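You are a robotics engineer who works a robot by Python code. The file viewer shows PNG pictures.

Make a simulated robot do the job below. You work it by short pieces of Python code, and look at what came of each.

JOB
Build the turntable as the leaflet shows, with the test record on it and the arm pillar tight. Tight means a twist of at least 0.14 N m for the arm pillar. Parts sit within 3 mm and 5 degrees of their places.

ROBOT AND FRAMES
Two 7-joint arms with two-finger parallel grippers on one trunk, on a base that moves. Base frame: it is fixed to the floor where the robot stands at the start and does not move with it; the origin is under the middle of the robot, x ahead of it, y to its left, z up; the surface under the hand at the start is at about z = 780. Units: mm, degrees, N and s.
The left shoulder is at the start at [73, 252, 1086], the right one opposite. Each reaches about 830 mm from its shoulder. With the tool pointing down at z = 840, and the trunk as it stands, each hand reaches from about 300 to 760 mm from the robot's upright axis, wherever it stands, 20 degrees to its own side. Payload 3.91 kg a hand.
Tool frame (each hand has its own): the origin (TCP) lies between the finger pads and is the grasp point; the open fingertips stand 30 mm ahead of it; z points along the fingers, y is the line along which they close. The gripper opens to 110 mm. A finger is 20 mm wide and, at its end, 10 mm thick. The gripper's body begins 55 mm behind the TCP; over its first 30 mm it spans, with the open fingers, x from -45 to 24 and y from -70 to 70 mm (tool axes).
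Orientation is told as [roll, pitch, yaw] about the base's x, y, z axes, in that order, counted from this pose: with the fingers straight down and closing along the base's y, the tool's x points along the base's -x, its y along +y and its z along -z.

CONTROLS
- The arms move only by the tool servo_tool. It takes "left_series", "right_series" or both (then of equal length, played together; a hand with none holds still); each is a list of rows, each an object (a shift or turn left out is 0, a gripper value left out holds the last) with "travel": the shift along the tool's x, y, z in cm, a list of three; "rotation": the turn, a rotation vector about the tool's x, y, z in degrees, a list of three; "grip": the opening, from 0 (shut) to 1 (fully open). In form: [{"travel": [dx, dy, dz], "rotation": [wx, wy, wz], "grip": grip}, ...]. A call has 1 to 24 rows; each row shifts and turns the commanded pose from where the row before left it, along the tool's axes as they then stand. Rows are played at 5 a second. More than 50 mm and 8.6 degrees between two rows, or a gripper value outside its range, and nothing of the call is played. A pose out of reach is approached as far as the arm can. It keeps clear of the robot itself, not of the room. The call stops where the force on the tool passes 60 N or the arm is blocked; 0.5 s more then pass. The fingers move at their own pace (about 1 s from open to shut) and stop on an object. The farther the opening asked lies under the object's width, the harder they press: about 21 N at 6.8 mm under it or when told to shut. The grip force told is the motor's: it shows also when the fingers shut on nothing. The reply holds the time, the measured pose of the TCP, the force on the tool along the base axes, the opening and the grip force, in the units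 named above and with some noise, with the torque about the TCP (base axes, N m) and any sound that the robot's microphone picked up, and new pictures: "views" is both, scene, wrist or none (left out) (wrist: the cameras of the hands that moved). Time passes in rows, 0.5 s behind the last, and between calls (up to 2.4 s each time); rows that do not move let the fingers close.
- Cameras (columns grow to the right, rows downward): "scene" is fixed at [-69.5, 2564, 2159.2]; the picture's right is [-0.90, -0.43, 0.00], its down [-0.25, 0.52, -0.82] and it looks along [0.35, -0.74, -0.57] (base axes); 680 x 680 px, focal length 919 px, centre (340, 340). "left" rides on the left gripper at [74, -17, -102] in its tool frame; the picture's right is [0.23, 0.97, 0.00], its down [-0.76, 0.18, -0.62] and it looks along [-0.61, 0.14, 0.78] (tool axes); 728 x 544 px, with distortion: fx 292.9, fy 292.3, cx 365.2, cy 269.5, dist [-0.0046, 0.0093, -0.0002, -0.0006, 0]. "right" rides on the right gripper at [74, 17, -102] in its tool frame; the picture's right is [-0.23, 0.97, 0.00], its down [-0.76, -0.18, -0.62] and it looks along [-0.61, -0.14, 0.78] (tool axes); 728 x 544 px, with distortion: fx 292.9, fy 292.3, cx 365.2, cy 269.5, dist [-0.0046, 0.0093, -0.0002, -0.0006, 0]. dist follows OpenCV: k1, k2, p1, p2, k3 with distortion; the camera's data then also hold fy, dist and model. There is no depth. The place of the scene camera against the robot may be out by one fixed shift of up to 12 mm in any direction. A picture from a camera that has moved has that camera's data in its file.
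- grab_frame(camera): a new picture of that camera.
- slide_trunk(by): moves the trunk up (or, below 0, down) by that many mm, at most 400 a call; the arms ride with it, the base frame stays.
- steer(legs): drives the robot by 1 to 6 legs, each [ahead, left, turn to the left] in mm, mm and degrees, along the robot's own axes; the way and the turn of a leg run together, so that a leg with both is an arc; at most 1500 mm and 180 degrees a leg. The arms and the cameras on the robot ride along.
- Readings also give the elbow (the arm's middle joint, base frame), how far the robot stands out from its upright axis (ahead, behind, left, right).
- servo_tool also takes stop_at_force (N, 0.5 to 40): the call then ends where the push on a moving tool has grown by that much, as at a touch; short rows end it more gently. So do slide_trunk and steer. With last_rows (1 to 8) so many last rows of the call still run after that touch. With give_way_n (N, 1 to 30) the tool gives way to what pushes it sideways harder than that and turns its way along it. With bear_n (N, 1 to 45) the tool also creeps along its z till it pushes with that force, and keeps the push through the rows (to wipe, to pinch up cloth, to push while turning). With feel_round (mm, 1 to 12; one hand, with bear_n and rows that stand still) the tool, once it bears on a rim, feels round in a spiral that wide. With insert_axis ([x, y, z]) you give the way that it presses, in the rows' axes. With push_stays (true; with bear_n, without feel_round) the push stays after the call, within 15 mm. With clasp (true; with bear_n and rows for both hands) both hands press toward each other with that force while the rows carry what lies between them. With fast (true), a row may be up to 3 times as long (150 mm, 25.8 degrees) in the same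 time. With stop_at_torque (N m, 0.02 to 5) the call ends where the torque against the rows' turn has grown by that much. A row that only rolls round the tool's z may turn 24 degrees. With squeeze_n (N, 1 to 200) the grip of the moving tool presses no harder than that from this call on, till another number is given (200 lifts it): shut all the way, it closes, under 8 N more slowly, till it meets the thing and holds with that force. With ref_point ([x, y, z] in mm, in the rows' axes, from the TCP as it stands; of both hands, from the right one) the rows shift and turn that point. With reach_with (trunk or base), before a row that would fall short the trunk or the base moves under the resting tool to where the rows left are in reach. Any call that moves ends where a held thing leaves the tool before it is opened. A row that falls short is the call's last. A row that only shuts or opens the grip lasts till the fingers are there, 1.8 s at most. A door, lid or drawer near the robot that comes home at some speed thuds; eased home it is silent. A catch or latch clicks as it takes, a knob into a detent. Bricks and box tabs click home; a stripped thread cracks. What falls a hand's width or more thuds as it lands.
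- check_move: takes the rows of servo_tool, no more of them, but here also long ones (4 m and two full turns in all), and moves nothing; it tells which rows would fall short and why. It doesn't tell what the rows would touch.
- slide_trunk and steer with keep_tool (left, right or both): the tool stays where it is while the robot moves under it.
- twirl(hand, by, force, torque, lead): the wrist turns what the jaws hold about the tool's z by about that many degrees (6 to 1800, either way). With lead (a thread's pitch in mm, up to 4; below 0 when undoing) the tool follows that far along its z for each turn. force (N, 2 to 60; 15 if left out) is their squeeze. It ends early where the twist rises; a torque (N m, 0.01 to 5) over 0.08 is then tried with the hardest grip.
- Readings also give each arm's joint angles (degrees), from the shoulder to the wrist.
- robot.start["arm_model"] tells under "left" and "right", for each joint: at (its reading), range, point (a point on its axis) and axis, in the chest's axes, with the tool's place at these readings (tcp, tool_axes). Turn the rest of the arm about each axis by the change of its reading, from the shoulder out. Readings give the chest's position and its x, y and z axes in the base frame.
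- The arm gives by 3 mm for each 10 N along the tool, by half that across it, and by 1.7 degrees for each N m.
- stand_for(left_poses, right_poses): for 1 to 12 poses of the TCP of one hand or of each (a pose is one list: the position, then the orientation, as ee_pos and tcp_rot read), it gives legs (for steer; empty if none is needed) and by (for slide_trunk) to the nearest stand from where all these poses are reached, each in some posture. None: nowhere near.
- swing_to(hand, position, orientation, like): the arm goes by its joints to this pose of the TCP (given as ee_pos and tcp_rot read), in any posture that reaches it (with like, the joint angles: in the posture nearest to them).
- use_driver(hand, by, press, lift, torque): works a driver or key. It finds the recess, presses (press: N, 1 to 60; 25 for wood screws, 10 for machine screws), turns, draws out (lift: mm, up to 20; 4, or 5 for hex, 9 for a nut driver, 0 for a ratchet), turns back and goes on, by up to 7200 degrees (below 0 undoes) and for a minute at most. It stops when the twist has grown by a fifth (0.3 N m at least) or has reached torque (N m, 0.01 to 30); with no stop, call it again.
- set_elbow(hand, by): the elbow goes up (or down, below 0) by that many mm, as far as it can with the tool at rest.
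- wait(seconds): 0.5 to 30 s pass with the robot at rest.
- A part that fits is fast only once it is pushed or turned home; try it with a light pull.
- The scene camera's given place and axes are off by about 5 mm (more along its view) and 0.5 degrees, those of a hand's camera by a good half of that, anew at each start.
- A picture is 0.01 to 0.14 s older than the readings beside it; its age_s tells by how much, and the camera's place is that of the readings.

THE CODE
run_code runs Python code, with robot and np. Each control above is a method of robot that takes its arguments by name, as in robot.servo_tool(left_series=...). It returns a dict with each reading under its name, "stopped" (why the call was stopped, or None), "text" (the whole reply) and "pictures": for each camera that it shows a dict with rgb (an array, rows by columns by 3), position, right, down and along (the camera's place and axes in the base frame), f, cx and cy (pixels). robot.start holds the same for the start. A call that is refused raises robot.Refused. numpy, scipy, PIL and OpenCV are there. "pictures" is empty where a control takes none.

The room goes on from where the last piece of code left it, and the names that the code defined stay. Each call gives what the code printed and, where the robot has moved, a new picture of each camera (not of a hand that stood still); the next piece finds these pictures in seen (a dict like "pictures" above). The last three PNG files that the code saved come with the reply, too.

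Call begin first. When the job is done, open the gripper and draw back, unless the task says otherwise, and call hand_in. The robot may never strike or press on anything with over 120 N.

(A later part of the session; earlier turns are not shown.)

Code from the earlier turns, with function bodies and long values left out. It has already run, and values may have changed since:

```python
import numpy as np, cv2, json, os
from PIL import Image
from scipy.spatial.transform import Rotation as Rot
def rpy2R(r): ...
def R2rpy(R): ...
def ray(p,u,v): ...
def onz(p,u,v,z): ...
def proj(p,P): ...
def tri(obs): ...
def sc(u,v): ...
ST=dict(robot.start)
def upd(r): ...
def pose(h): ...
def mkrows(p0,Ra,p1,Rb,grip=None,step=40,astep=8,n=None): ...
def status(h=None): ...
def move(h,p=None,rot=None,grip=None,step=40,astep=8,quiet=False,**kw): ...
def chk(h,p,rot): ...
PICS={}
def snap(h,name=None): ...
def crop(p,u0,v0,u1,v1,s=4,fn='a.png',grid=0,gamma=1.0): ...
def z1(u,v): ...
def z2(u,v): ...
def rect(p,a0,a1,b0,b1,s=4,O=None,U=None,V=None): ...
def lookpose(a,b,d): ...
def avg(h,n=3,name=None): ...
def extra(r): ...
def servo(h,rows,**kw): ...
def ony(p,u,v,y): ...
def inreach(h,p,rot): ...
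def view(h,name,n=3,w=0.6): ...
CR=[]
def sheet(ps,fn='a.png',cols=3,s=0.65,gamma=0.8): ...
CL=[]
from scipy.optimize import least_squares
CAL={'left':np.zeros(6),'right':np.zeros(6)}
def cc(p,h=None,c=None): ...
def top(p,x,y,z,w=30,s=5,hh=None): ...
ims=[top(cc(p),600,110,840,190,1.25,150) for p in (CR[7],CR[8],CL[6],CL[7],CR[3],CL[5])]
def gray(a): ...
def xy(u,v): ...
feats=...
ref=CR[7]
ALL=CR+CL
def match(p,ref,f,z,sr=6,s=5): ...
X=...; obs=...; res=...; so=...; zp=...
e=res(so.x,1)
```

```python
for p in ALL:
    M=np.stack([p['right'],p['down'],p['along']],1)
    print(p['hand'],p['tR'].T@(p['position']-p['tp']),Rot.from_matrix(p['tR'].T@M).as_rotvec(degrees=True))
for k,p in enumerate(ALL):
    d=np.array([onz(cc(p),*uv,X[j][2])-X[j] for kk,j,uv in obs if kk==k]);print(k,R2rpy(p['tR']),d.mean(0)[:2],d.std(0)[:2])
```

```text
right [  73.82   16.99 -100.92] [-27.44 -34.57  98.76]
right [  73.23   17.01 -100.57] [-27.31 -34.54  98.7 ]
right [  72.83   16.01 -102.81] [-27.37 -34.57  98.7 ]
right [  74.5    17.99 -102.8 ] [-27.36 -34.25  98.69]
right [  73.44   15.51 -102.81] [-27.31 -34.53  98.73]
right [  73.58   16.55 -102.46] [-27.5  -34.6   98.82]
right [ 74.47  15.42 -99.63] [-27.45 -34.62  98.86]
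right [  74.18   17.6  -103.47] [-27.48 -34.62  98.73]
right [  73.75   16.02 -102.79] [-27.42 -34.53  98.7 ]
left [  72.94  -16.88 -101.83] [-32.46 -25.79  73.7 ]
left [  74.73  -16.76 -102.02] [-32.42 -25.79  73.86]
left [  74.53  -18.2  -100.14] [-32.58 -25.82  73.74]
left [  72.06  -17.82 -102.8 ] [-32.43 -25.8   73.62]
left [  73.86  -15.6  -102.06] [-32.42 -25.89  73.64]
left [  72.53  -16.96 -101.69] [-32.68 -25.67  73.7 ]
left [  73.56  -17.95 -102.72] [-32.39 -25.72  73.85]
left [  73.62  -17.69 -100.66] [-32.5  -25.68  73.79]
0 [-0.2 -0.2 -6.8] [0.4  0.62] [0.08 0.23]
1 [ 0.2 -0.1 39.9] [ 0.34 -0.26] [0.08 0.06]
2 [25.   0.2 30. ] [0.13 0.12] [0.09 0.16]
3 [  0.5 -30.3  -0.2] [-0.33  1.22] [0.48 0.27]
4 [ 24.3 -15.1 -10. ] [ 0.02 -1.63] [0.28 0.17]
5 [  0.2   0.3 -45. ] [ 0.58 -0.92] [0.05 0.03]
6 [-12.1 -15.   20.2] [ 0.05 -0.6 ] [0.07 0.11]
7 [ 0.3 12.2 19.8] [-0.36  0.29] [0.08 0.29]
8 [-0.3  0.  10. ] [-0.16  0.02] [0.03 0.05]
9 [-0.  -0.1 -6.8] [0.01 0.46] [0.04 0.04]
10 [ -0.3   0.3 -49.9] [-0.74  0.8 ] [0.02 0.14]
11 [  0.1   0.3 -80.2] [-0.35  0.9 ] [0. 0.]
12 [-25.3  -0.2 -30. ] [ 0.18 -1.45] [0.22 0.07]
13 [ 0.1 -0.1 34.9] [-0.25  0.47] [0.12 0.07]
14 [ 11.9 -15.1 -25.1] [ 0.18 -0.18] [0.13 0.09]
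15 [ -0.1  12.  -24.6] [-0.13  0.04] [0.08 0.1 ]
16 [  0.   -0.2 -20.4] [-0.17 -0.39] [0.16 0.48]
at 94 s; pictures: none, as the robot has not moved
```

```python
MT={}
for h,PP in(('right',CR),('left',CL)):
    t=np.mean([p['tR'].T@(p['position']-p['tp']) for p in PP],0)
    M=Rot.from_matrix([p['tR'].T@np.stack([p['right'],p['down'],p['along']],1) for p in PP]).mean().as_matrix()
    MT[h]=(t,M);print(h,t,M.T)
def mix(p,a,b):
    t,M=MT[p['hand']];q=dict(p)
    q['position']=a*p['position']+(1-a)*(p['tp']+p['tR']@t)
    Mg=np.stack([p['right'],p['down'],p['along']],1);Mx=b*Mg+(1-b)*p['tR']@M
    q['right'],q['down'],q['along']=Mx.T;return q
for a,b in[(1,1),(0,0),(.5,.5),(1,0),(0,1),(.25,.25),(.75,.75)]:
    A2=[mix(p,a,b) for p in ALL]
    def res2(x,full=False):
        c={'right':x[:6],'left':x[6:12]};X=x[12:].reshape(-1,3)
        Q=[cc(p,c=c[p['hand']]) for p in A2]
        e=np.array([proj(Q[k],X[j])-uv for k,j,uv in obs])
        return e if full else np.r_[e.ravel(),x[:3]/10,x[3:6]/1,x[6:9]/10,x[9:12]/1]
    s2=least_squares(res2,so.x);print(a,b,res2(s2.x,1).std(),s2.x[:15])
```

```text
right [  73.75   16.57 -102.03] [[-0.23  0.97  0.  ]
 [-0.76 -0.18 -0.62]
 [-0.61 -0.14  0.78]]
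left [  73.48  -17.23 -101.74] [[ 0.23  0.97  0.  ]
 [-0.76  0.18 -0.62]
 [-0.61  0.14  0.78]]
1 1 0.942320959256272 [ -1.43   0.7    0.66   0.1   -0.17   0.42  -1.99   1.61  -0.11   0.02
  -0.19   0.52 584.3  189.37 839.94]
0 0 1.0034660881381807 [ -1.55  -2.28   1.07  -0.47  -0.24   0.29  -1.43   2.51   2.21   0.49
  -0.33   0.21 583.97 188.68 839.72]
0.5 0.5 0.580844881825082 [ -1.45  -1.23   2.03  -0.19  -0.23   0.37  -1.66   1.61   2.15   0.24
  -0.28   0.39 584.17 188.86 839.89]
1 0 0.9127649402892245 [ -0.97  -0.07   2.52   0.13  -0.53   0.77  -1.43   1.46   1.97   0.23
  -0.56   0.9  584.31 188.93 839.92]
0 1 0.8273073981816184 [ -1.95  -1.77  -0.02  -0.49   0.09  -0.04  -1.95   2.4    0.84   0.26
   0.02  -0.14 583.99 189.01 839.78]
0.25 0.25 0.7200094461866287 [ -1.49  -1.86   1.85  -0.33  -0.24   0.34  -1.54   1.94   2.46   0.36
  -0.31   0.3  584.08 188.73 839.82]
0.75 0.75 0.6803204609603645 [ -1.43  -0.37   1.63  -0.04  -0.2    0.4   -1.81   1.5    1.29   0.12
  -0.24   0.46 584.24 189.08 839.93]
at 94 s; pictures: none, as the robot has not moved
```

```python
CAL['right']=np.array([-1.45,-1.23,2.03,-0.19,-0.23,0.37]);CAL['left']=np.array([-1.66,1.61,2.15,0.24,-0.28,0.39])
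move('left',[600,150,950],[0,5,-20])
def rel(h,d=(0,0,0),rv=(0,0,0),n=1,grip=None,hold=0,**kw):
    "shift in base axes (mm), turn in base axes (deg) of the commanded pose"
    p0,Ra=pose(h);Rb=Rot.from_rotvec(np.radians(rv)).as_matrix()@Ra
    n=int(max(n,np.ceil(np.linalg.norm(d)/45),np.ceil(np.linalg.norm(rv)/8)))
    rows=mkrows(p0,Ra,p0+np.array(d,float),Rb,grip,n=n)+[{}]*hold
    return servo(h,rows,**kw)
p0=view('left','t');cum=np.zeros(3)
def meas(p):
    return [match(p,ref,f,zp)[0] for f in feats]
u0=meas(p0);q0=cc(p0);X0=[onz(q0,*u,zp) if u is not None else None for u in u0]
def pnp(p):
    u=meas(p);ii=[i for i in range(6) if u[i] is not None and X0[i] is not None]
    def f(x):
        q=dict(q0);q['position']=q0['position']+x
        return np.concatenate([proj(q,X0[i])-u[i] for i in ii])
    s=least_squares(f,np.zeros(3));return s.x,round(s.fun.std(),2)
for d in [(0,0,0),(0.5,0,0),(0.5,0,0),(-1,0,0),(0,1,0),(0,-1,0),(0,3,0),(0,-3,0),(0,0,-5),(0,0,5),(0,0,-20),(0,0,20),(0,0,0)]:
    rel('left',d);cum+=d;p=view('left','t',n=1,w=0.5)
    print(cum,'tcp',p['tp']-p0['tp'],'cam',p['position']-p0['position'],'img',*pnp(p),ST['left_tcp_rot'])
```

```text
left pos [598.9, 148.4, 951.0] rot [0.0, 5.2, -20.0] F [0.5, -0.5, 0.7] T [-0.02, 0.01, 0.01] open 109.7 gf 0.1 stop None t 95.3
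  >> left_mean force: [0.21, 0.15, 0.37]
  >> right_mean force: [-0.17, 0.46, 0.04]
[0. 0. 0.] tcp [0.1 0.  0.1] cam [0.1 0.1 0.1] img [0.06 0.04 0.1 ] 0.03 [0.0, 5.1, -20.0]
[0.5 0.  0. ] tcp [ 0.6  0.9 -0.7] cam [-0.5  1.3 -1. ] img [ 0.86  0.46 -0.96] 0.04 [-0.1, 5.1, -20.0]
[1. 0. 0.] tcp [ 1.   0.7 -0.4] cam [ 2.4  1.1 -1.5] img [ 1.41  0.29 -0.6 ] 0.05 [0.0, 5.1, -20.0]
[0. 0. 0.] tcp [ 0.1  0.6 -0.9] cam [ 0.8  0.4 -3.5] img [ 0.45 -0.12 -1.63] 0.03 [0.0, 5.1, -20.0]
[0. 1. 0.] tcp [ 0.6  0.2 -0.9] cam [ 1.6  1.4 -1.7] img [ 0.05  0.79 -1.58] 0.03 [0.0, 5.1, -20.0]
[0. 0. 0.] tcp [-0.3 -0.4 -2.1] cam [ 0.4  1.4 -1.7] img [ 0.43 -0.18 -1.59] 0.02 [0.0, 5.1, -20.0]
[0. 3. 0.] tcp [1.3 3.3 0.5] cam [ 1.8  3.6 -2.4] img [ 1.07  2.67 -1.14] 0.07 [0.0, 5.1, -20.0]
[0. 0. 0.] tcp [-1.7 -0.3 -1.5] cam [ 1.1  1.3 -1.6] img [ 0.02 -0.13 -1.15] 0.02 [0.0, 5.1, -20.0]
[ 0.  0. -5.] tcp [ 0.6  1.1 -6. ] cam [ 0.6  0.5 -8.3] img [ 0.33  0.18 -6.89] 0.05 [0.0, 5.1, -20.0]
[0. 0. 0.] tcp [-0.3  0.3 -2.4] cam [ 0.8  2.9 -2.4] img [ 0.19  0.07 -2.26] 0.05 [0.0, 5.1, -20.0]
[  0.   0. -20.] tcp [ -0.3   0.1 -22.5] cam [  0.6   1.8 -23.4] img [  0.12   0.17 -22.3 ] 0.04 [0.0, 5.1, -20.0]
[0. 0. 0.] tcp [ 0.5  1.1 -1.8] cam [ 1.7  0.7 -1.7] img [ 0.1   0.77 -1.72] 0.12 [0.3, 5.1, -20.1]
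  >> left_mean force: [0.12, 0.29, 0.41]
  >> right_mean force: [0.23, 0.03, -0.06]
[0. 0. 0.] tcp [ 0.5  1.  -1.9] cam [ 1.6  0.7 -1.7] img [ 0.14  0.69 -1.84] 0.11 [0.3, 5.1, -20.1]
at 109 s; pictures: scene, left
```

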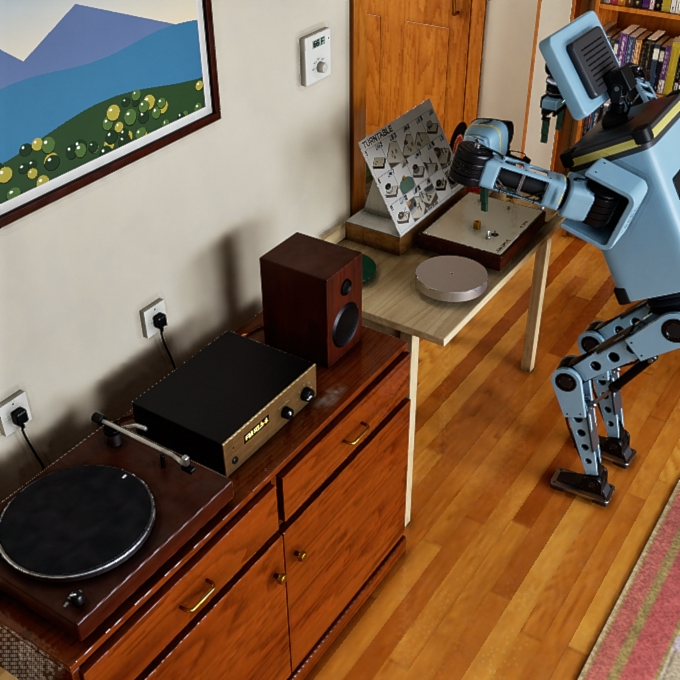

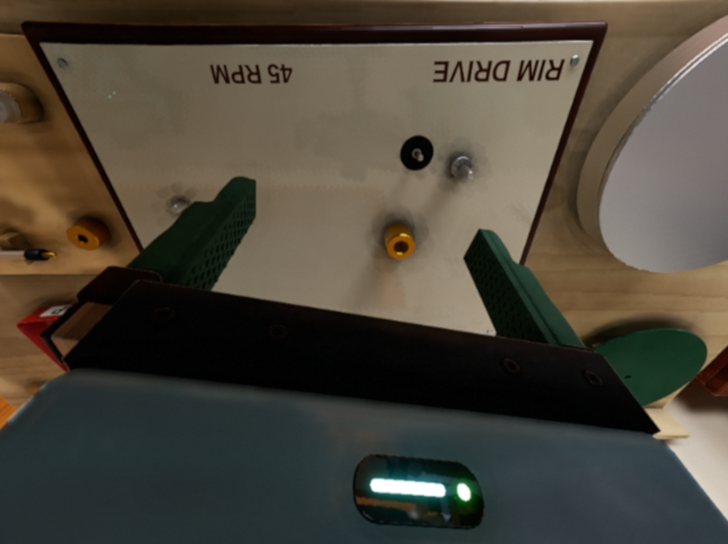

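```python
NOM={'left':np.array([74,-17,-102.]),'right':np.array([74,17,-102.])}
for h in MT: MT[h]=(0.5*MT[h][0]+0.5*NOM[h],MT[h][1])
def view(h,name=None,n=3,w=0.6):
    if w: upd(robot.wait(seconds=w))
    p=avg(h,n);p['hand']=h;p['tp'],p['tR']=pose(h);p['open']=ST[h+'_opening']
    p=cc(mix(p,.5,.5))
    if name:PICS[name]=p
    return p
_extra=extra
def extra(r):
    keys=('clock','left_ee_pos','left_tcp_rot','left_ft','left_open','left_grip','left_joint a','left_elbow','right_ee','right_tcp','right_ft','right_open','right_grip','right_joint a','right_elbow','trunk travel','robot x','stands out','chest','left joints allow','right joints allow','left_mean','right_mean')
    for l in r['text'].split('\n'):
        if not l.startswith(keys): print('  >>',l)
move('left',[580,300,1080],[0,0,-7],quiet=True);move('left',[580,450,1080],[0,0,-7])
TR=[]
vs=[([0,0,-7],[530,-200,915]),([0,0,-7],[590,-220,915]),([0,-30,-7],[480,-200,900]),([0,-35,-7],[500,-260,900]),([0,-20,-60],[510,-170,915]),([0,-20,30],[500,-260,915]),([0,12,-7],[540,-150,910])]
for i,(rot,p) in enumerate(vs):
    if not inreach('right',p,rot): continue
    r=move('right',p,rot)
    if r['stopped']:break
    TR.append(view('right','tr%d'%i))
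sheet(TR,cols=2,s=0.95,gamma=0.7)
```

```text
left pos [583.1, 447.5, 1080.6] rot [-0.2, 0.3, -6.9] F [0.2, 0.1, 0.2] T [-0.01, 0.01, -0.01] open 109.7 gf 0.1 stop None t 111.8
right pos [529.6, -201.7, 915.8] rot [0.1, -0.2, -6.9] F [0.1, 0.4, 0.7] T [-0.03, 0.05, 0.02] open 110.0 gf 0.0 stop None t 113.1
right pos [589.8, -219.2, 915.5] rot [-0.3, 0.4, -6.9] F [0.5, -0.6, -0.1] T [0.01, -0.03, 0.0] open 110.0 gf 0.0 stop None t 114.5
NOT [480, -200, 900] right hand would fall short: row 5, 6, 7, 8 (row 5: joint 4 at its end (1 is at the shoulder); short by 5.0 mm and 1.0 degrees; the last pose is in reach with the trunk moved by 150.0 mm; with reach_with the robot looks for a place from which the rows are in reach)
NOT [500, -260, 900] right hand would fall short: row 6, 7, 8 (row 6: joint 4 at its end (1 is at the shoulder); short by 9.0 mm and 3.0 degrees; the last pose is in reach with the trunk moved by 100.0 mm; with reach_with the robot looks for a place from which the rows are in reach)
right pos [509.1, -168.7, 915.8] rot [-0.1, -19.8, -60.2] F [0.2, -0.3, 0.8] T [0.0, 0.02, -0.01] open 110.0 gf 0.0 stop None t 117.1
NOT [500, -260, 915] right hand would fall short: row 1, 2, 3, 4, 5, 6, 7, 8 (row 1: joint 4 at its end (1 is at the shoulder); short by 9.0 mm and 9.0 degrees; another posture of the arm reaches the last pose; with reach_with the robot looks for a place from which the rows are in reach)
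right pos [539.9, -148.4, 908.6] rot [0.0, 12.0, -6.8] F [0.2, 1.0, -0.6] T [-0.02, 0.0, 0.0] open 110.0 gf 0.0 stop None t 119.7
at 120 s; pictures: scene, right, left, a.png
```

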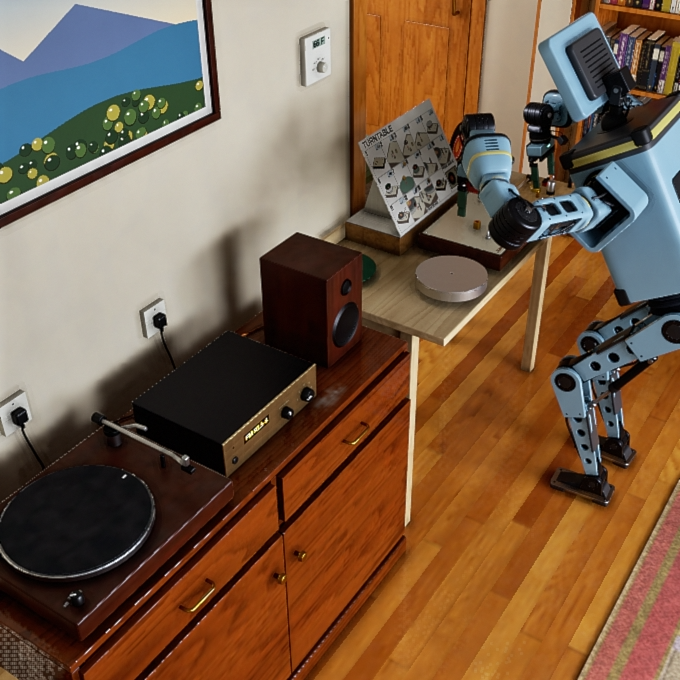

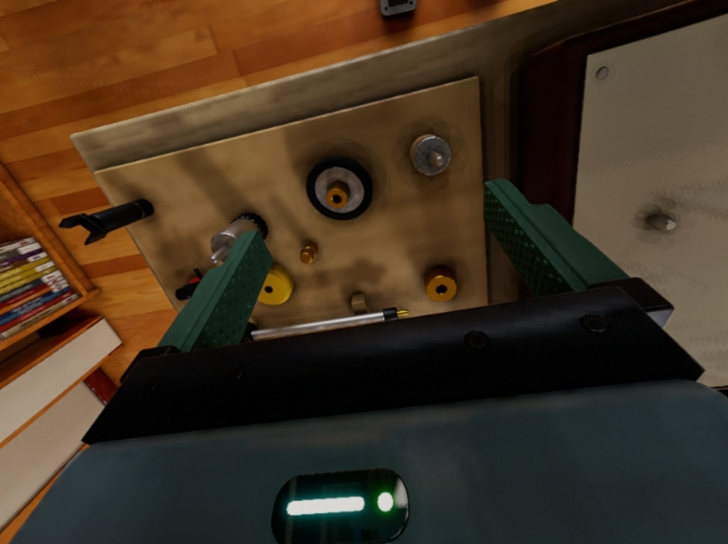

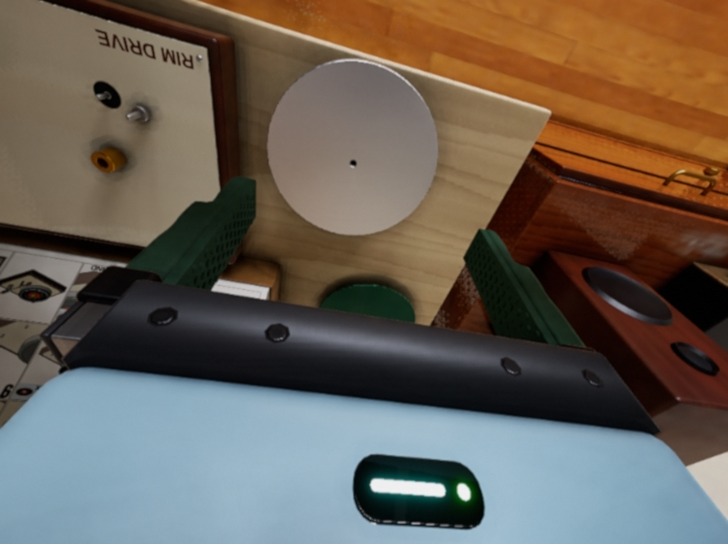

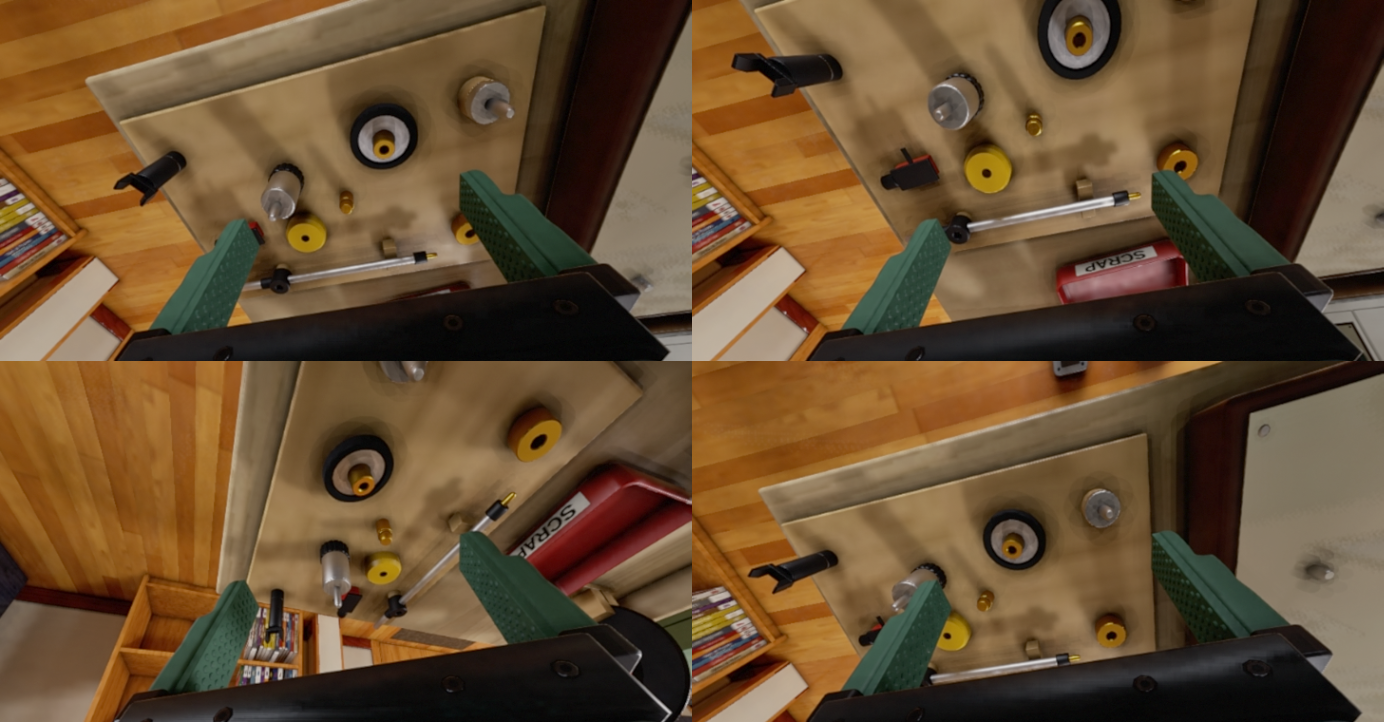

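```python
move('right',[560,-200,1000],[0,0,-7])
r=upd(robot.steer(legs=[[-200,0,0]]));extra(r);print(r['robot x, y, heading']);status()
for i,(rot,p) in enumerate([([0,-40,-7],[440,-200,950]),([0,-62,-7],[450,-170,890]),([0,-62,-7],[440,-265,895])]):
    if not inreach('right',p,rot): continue
    r=move('right',p,rot)
    if r['stopped']:break
    TR.append(view('right','ts%d'%i));print(ST['right_elbow'])
crop(TR[-2],150,20,600,300,3,'a.png',grid=20,gamma=0.7);crop(TR[-1],150,20,600,300,3,'b.png',grid=20,gamma=0.7)
```

```text
right pos [561.1, -200.8, 1000.8] rot [0.2, 0.1, -6.9] F [0.2, 0.2, -0.3] T [0.0, -0.04, -0.02] open 110.0 gf 0.0 stop None t 121.3
[-25.7, 145.9, -7.1]
left pos [379.6, 471.0, 1080.1] rot [0.2, 0.0, -6.9] F [-0.1, 0.3, 0.0] T [0.0, 0.0, -0.01] open 109.7 gf 0.1 stop None t 123.2
right pos [358.4, -176.9, 998.0] rot [0.1, 0.1, -6.9] F [-0.3, -0.2, -0.2] T [0.03, -0.01, 0.02] open 110.0 gf 0.1 stop None t 123.2
right pos [441.2, -201.9, 951.6] rot [0.2, -40.0, -7.0] F [-0.6, -0.3, -0.1] T [0.01, -0.01, -0.03] open 110.0 gf 0.0 stop None t 124.9
[126.3, -428.5, 1079.2]
NOT [450, -170, 890] right hand would fall short: row 7, 8 (row 7: joint 5 at its end (1 is at the shoulder); short by 6.0 mm and 2.0 degrees; another posture of the arm reaches the last pose; with reach_with the robot looks for a place from which the rows are in reach)
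right pos [439.4, -263.6, 898.0] rot [-0.4, -62.2, -6.7] F [0.4, 0.1, -0.7] T [-0.01, 0.0, 0.02] open 110.0 gf 0.1 stop None t 128.4
[15.0, -391.5, 907.6]
at 129 s; pictures: scene, right, left, a.png, b.png
```

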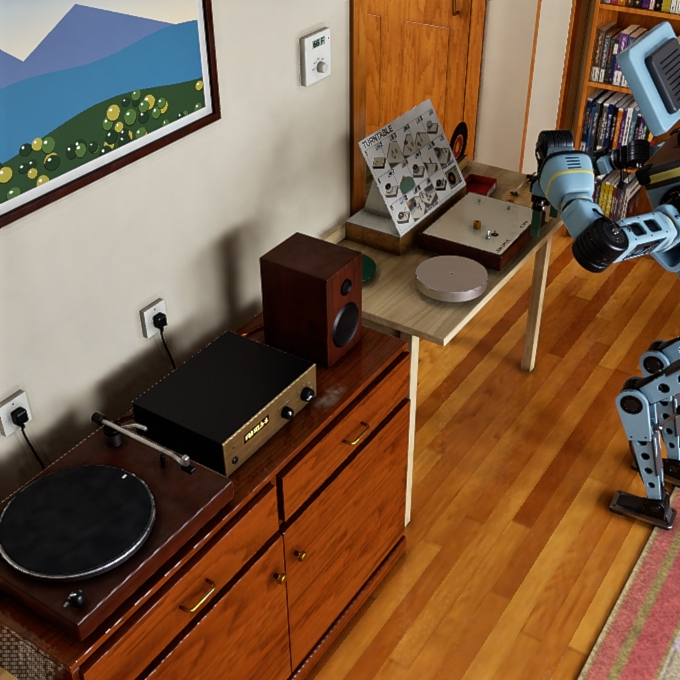

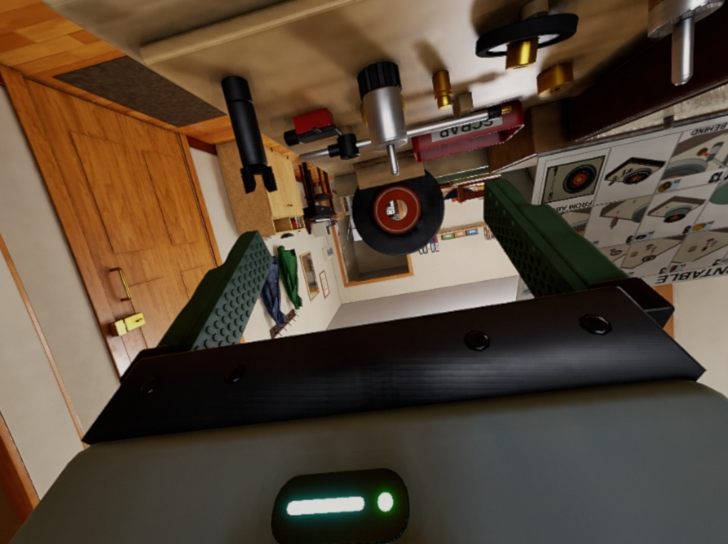

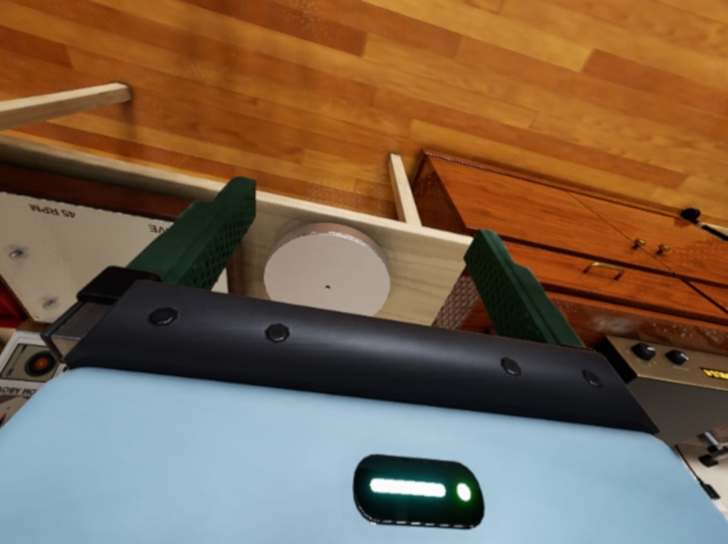

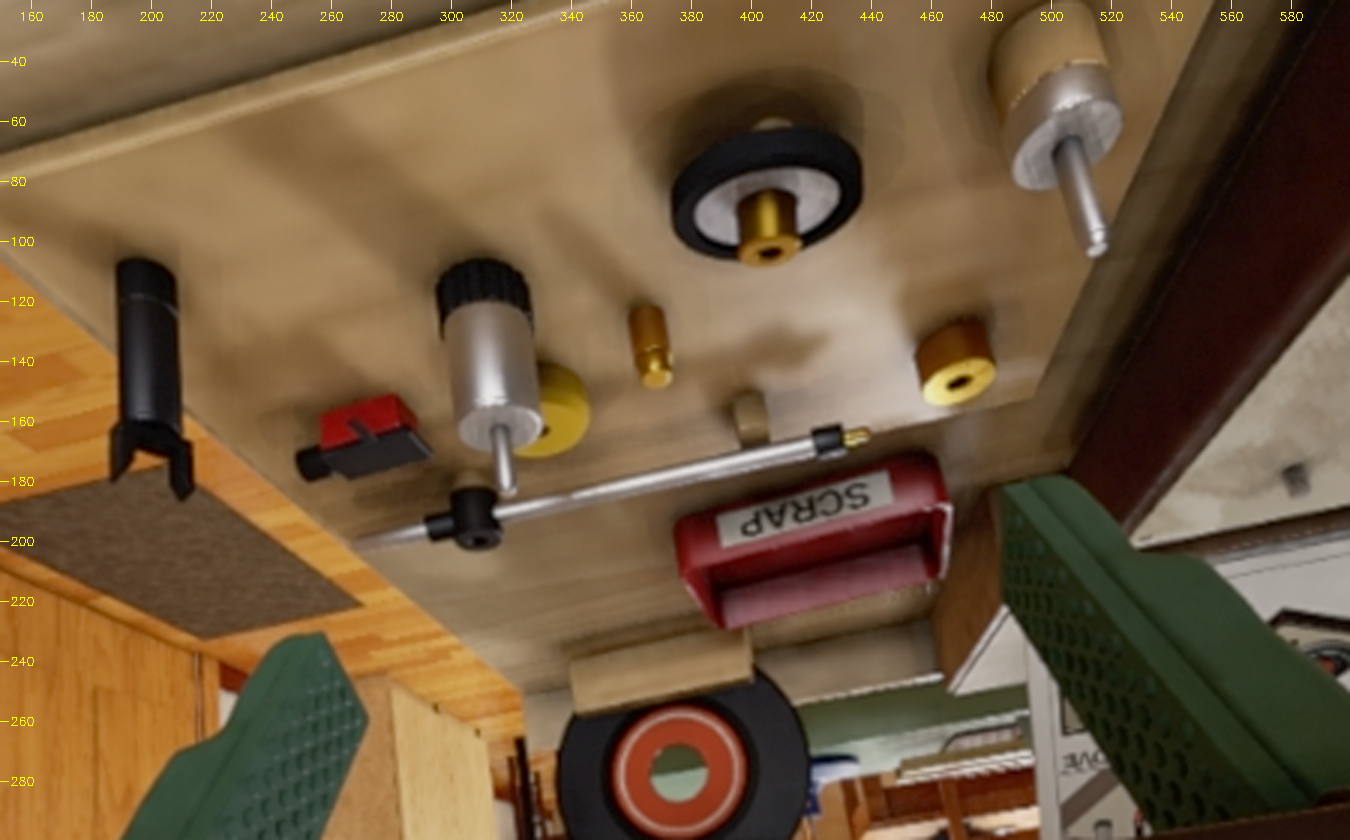

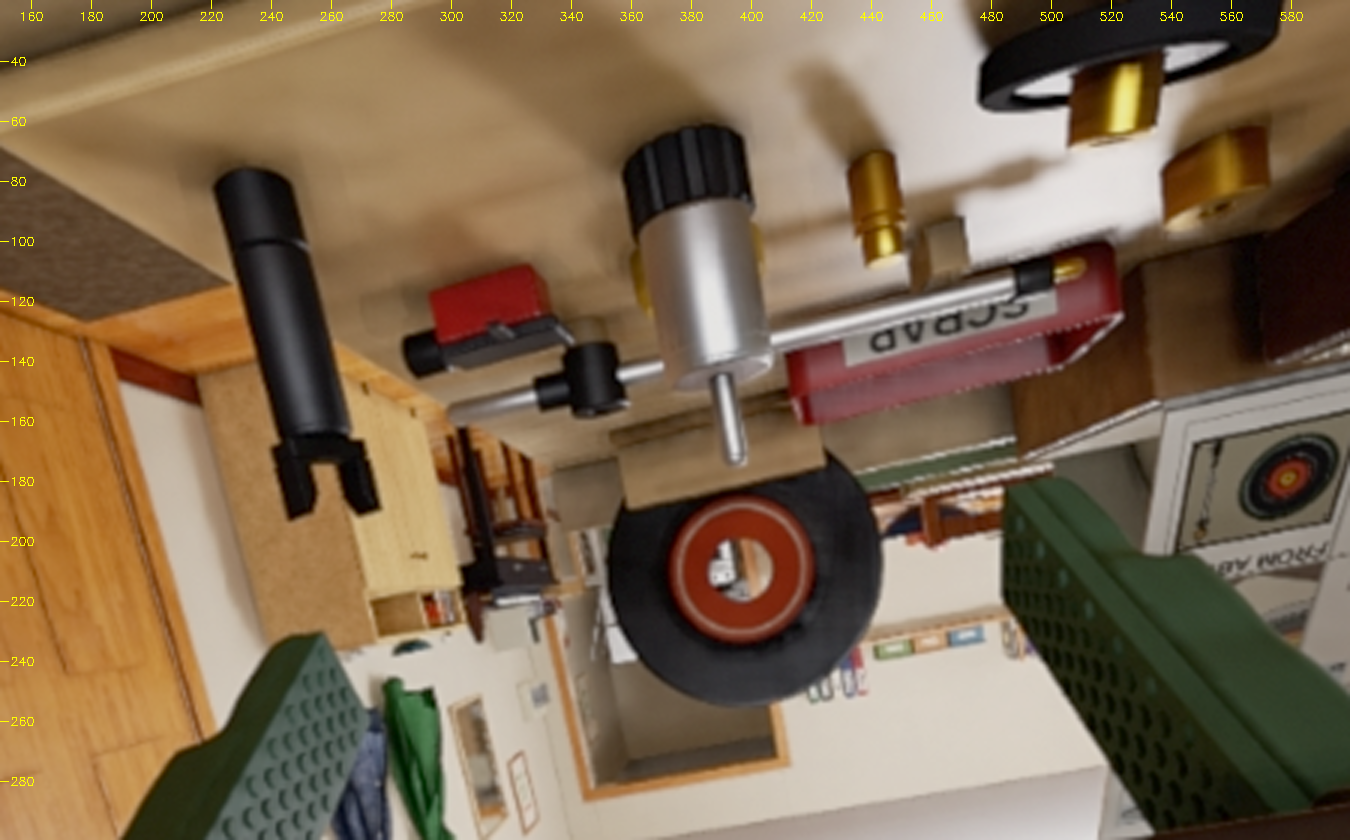

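```python
for i,(rot,p) in enumerate([([0,-55,-7],[460,-150,890])]):
    if not inreach('right',p,rot): continue
    r=move('right',p,rot)
    if r['stopped']:break
    TR.append(view('right','tu%d'%i));print(ST['right_elbow'])
crop(TR[-1],200,0,650,280,3,'a.png',grid=20,gamma=0.7)
LS=[]
for i,(rot,p) in enumerate([([0,-45,-7],[460,430,950]),([0,-65,-7],[470,430,850])]):
    if not inreach('left',p,rot): continue
    r=move('left',p,rot)
    if r['stopped']:break
    LS.append(view('left','ls%d'%i));print(ST['left_elbow'])
crop(LS[-1],100,0,650,300,2.5,'b.png',grid=20,gamma=0.8)
```

```text
NOT [460, -150, 890] right hand would fall short: row 3, 4 (row 3: joint 5 at its end (1 is at the shoulder); short by 4.0 mm and 0.0 degrees; another posture of the arm reaches the last pose; with reach_with the robot looks for a place from which the rows are in reach)
left pos [461.7, 431.9, 950.1] rot [-0.1, -44.8, -7.1] F [0.3, -0.8, -0.3] T [-0.01, 0.0, 0.0] open 109.7 gf 0.0 stop None t 130.6
[166.9, 709.7, 1093.0]
NOT [470, 430, 850] left hand would fall short: row 1, 2, 4 (row 1: joint 4 at its end (1 is at the shoulder); short by 6.0 mm and 1.0 degrees; another posture of the arm reaches the last pose; with reach_with the robot looks for a place from which the rows are in reach)
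at 131 s; pictures: scene, left, a.png, b.png
```

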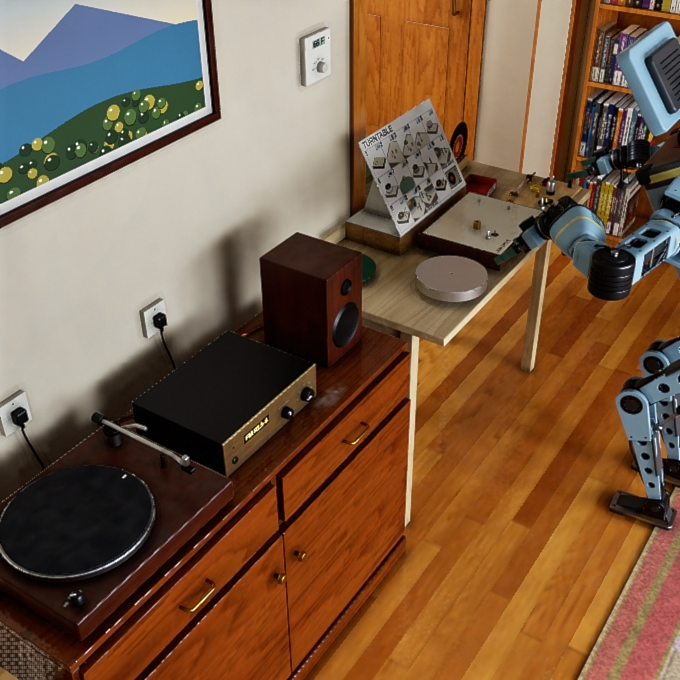

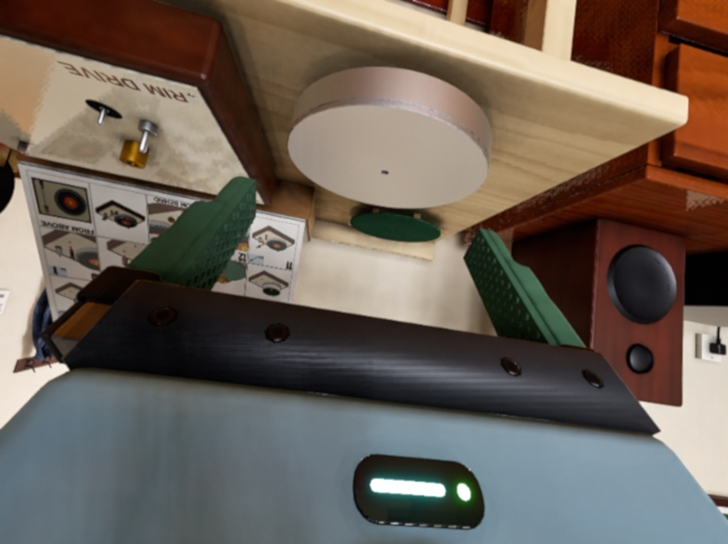

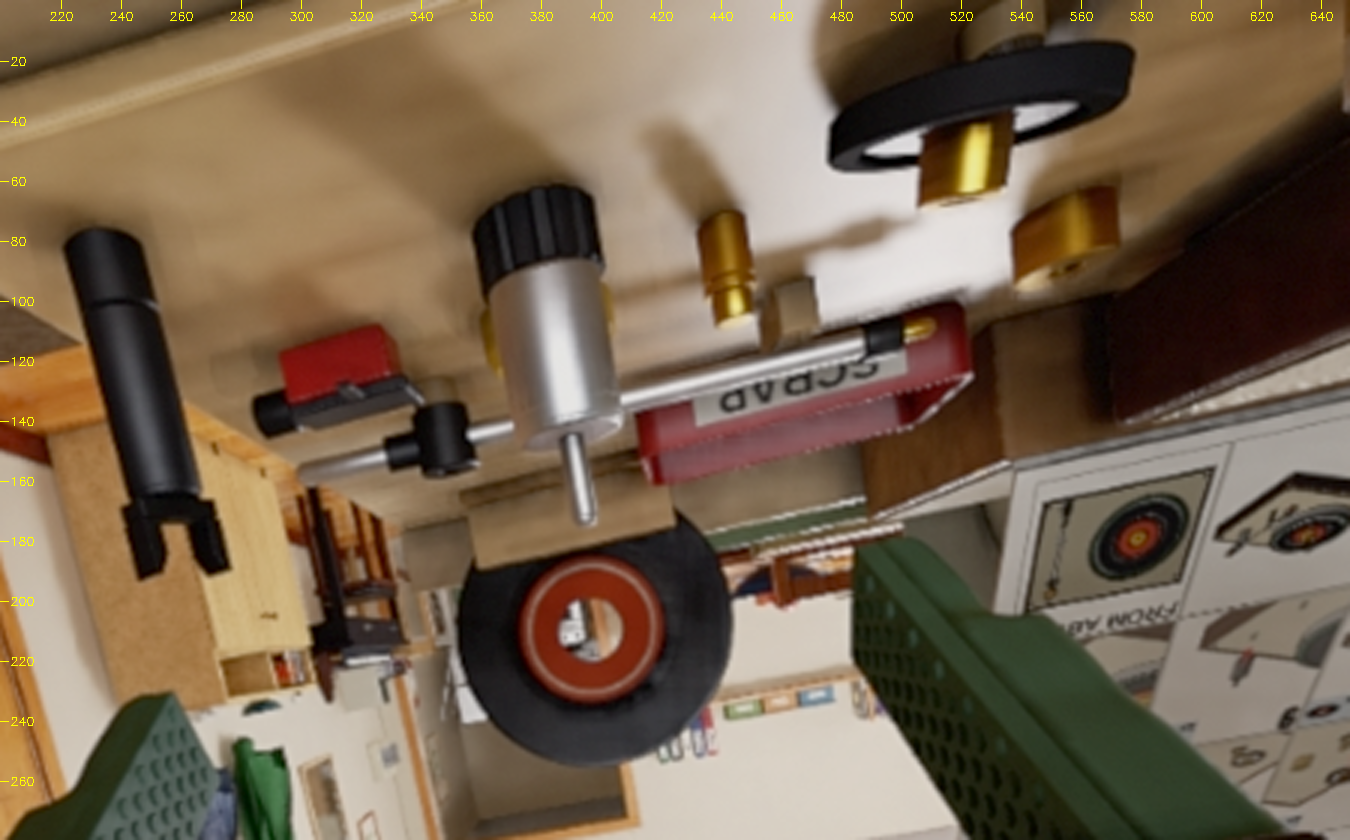

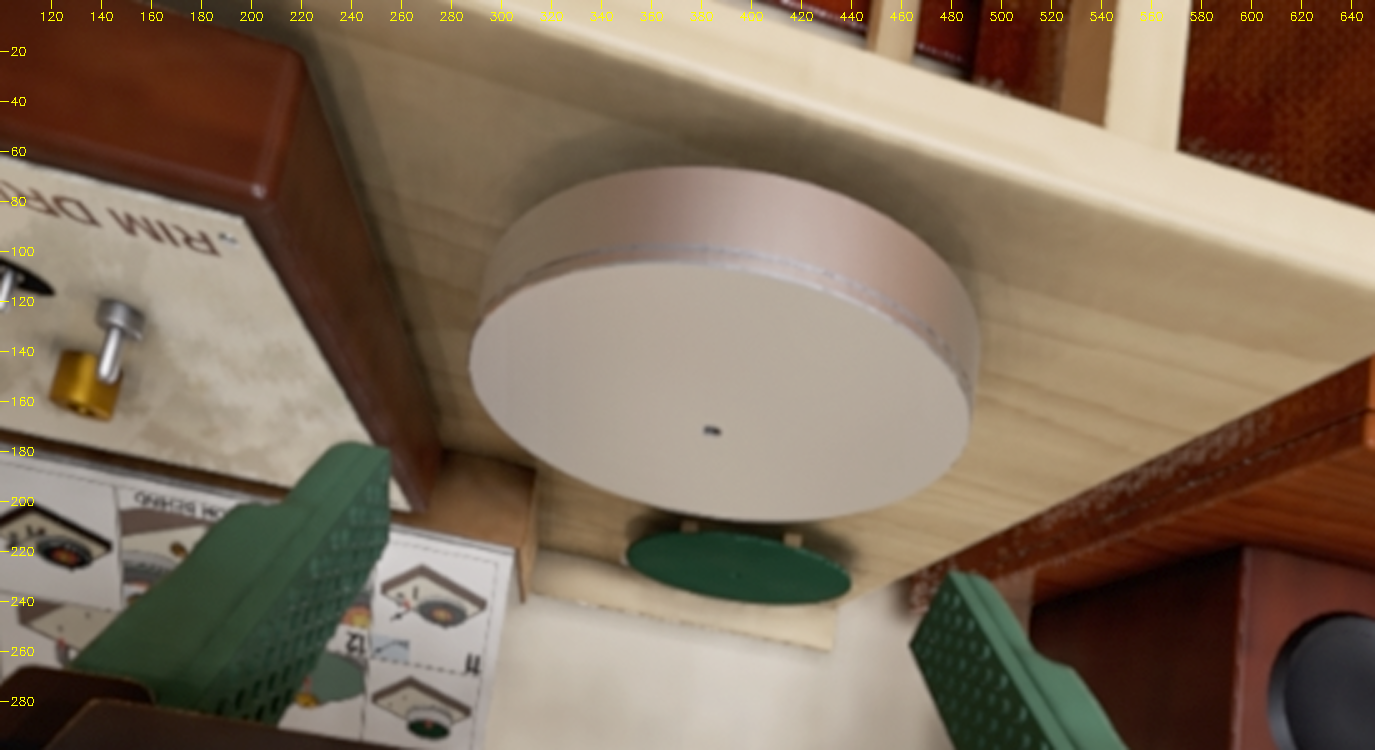

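```python
r=upd(robot.steer(legs=[[-120,0,0]]));extra(r);print(r['robot x, y, heading']);status()
def goview(h,rot,p,name,lst=None,**kw):
    if not inreach(h,p,rot): return None
    r=move(h,p,rot,**kw)
    if r['stopped']: return None
    q=view(h,name);print(ST[h+'_elbow'])
    if lst is not None: lst.append(q)
    return q
q=goview('right',[0,-58,-7],[455,-140,890],'tu0',TR)
if q: crop(q,200,0,650,280,3,'a.png',grid=20,gamma=0.7)
q=goview('left',[0,-70,-7],[465,430,850],'ls1',LS)
if q: crop(q,100,0,650,300,2.5,'b.png',grid=20,gamma=0.8)
```

```text
[-141.1, 159.7, -6.8]
left pos [342.8, 445.6, 951.3] rot [-0.1, -44.8, -7.0] F [-0.6, -0.2, 0.0] T [0.0, -0.01, 0.01] open 109.7 gf 0.0 stop None t 132.8
right pos [319.5, -248.5, 897.8] rot [-0.3, -62.1, -6.8] F [0.4, -0.2, 0.3] T [0.03, 0.01, 0.0] open 110.0 gf 0.0 stop None t 132.8
NOT [455, -140, 890] right hand would fall short: row 3 (row 3: joint 5 at its end (1 is at the shoulder); short by 10.0 mm and 0.0 degrees; another posture of the arm reaches the last pose; with reach_with the robot looks for a place from which the rows are in reach)
left pos [464.7, 432.9, 849.7] rot [-0.3, -70.2, -6.8] F [-0.2, -0.6, 0.7] T [-0.02, -0.02, 0.02] open 109.7 gf 0.0 stop None t 134.0
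[134.9, 682.8, 1050.8]
at 135 s; pictures: scene, right, left, b.png
```

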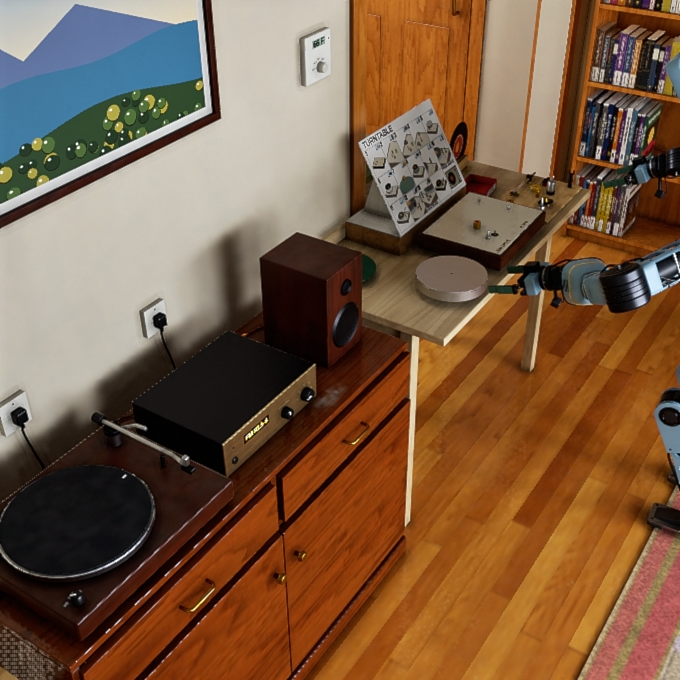

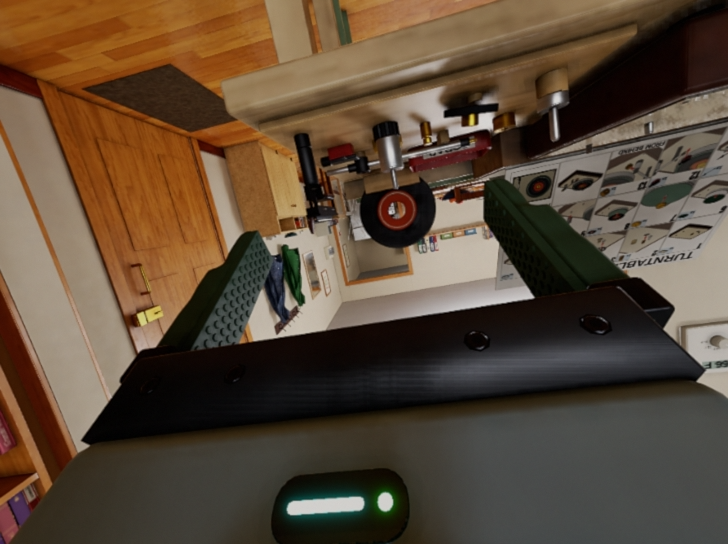

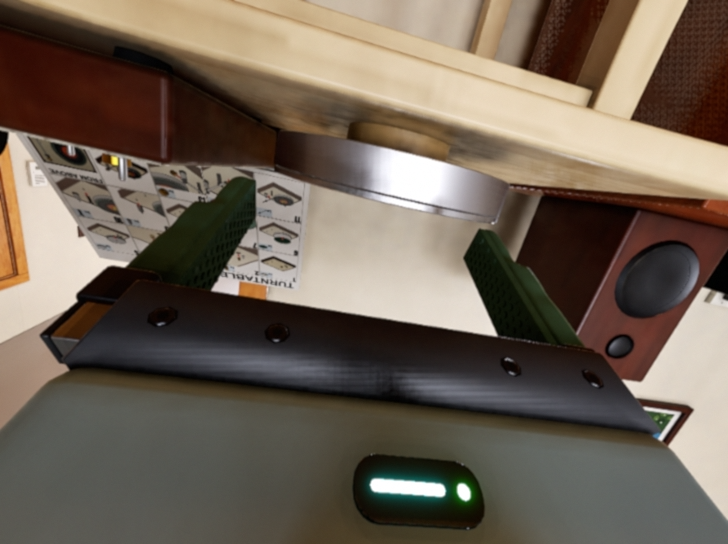

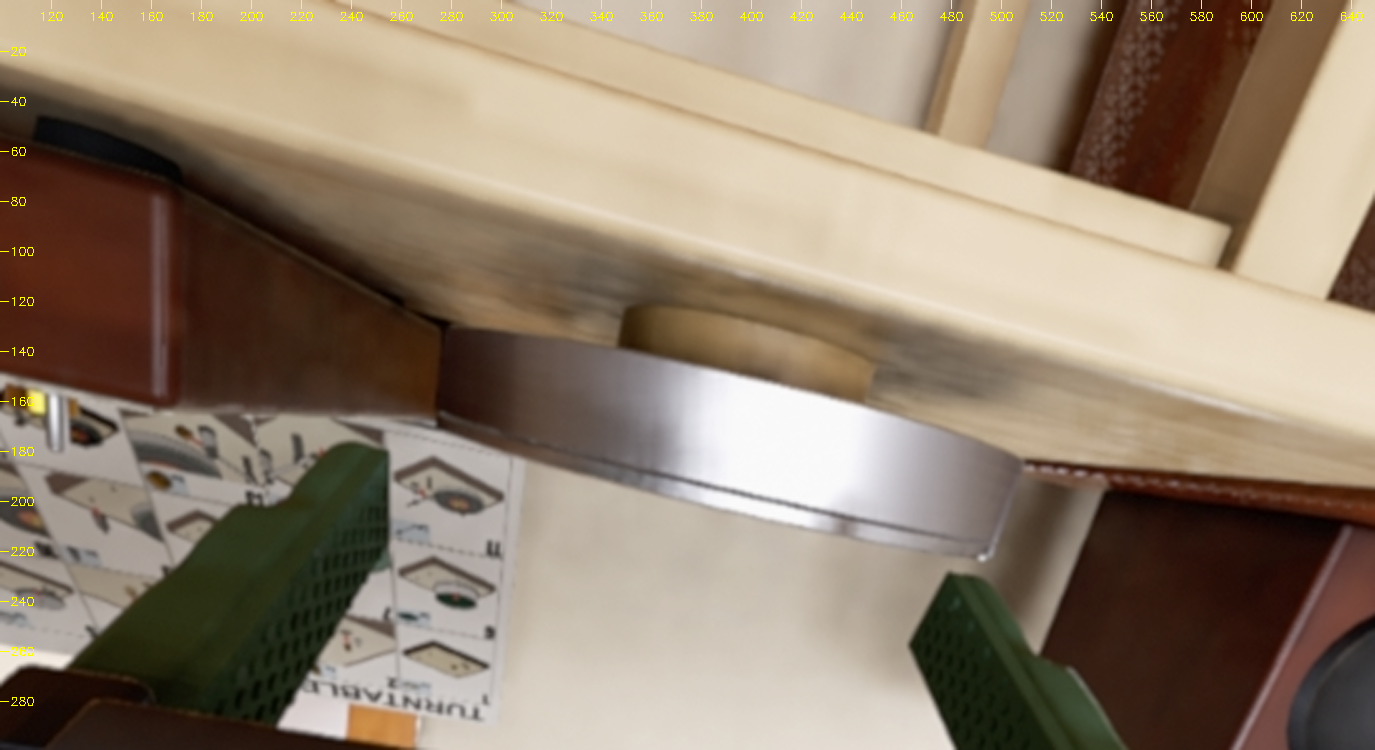

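```python
print(ST['right_joint angles'],ST['left_joint angles'])
move('left',[440,400,930],[0,-62,-7])
q=goview('left',[0,-62,-7],[570,190,925],'ls2',LS)
if q: crop(q,200,0,600,260,3.4,'b.png',grid=20,gamma=0.8)
move('right',[400,-220,930],[0,-40,-7]);print(ST['right_joint angles'])
q=goview('right',[0,-55,-7],[460,-135,895],'tu0',TR)
if q: crop(q,200,0,650,280,3,'a.png',grid=20,gamma=0.7)
```

```text
[30.8, 57.1, -7.6, 134.4, -161.7, 61.4, -133.2] [108.8, 69.1, -110.1, 119.2, -13.8, -50.9, 106.0]
left pos [442.7, 398.1, 930.6] rot [0.7, -62.0, -7.5] F [0.9, 0.3, 0.7] T [-0.07, -0.01, -0.01] open 109.7 gf 0.2 stop None t 136.2
left pos [567.4, 193.9, 925.9] rot [-0.1, -61.7, -6.6] F [0.4, -0.5, -0.1] T [0.02, -0.01, -0.01] open 109.7 gf 0.1 stop None t 138.2
[282.7, 492.6, 1076.7]
right pos [400.8, -220.4, 929.4] rot [0.0, -39.7, -7.2] F [0.7, -0.2, -0.5] T [0.0, 0.01, 0.01] open 110.0 gf 0.0 stop None t 139.9
[71.3, 43.7, -25.5, 114.9, -141.1, 92.8, -144.8]
right pos [460.9, -134.2, 896.5] rot [0.3, -55.1, -7.2] F [0.1, -0.1, 0.0] T [-0.02, 0.04, 0.01] open 110.0 gf 0.0 stop None t 141.1
[81.6, -296.0, 888.3]
at 142 s; pictures: scene, right, left, b.png, a.png
```

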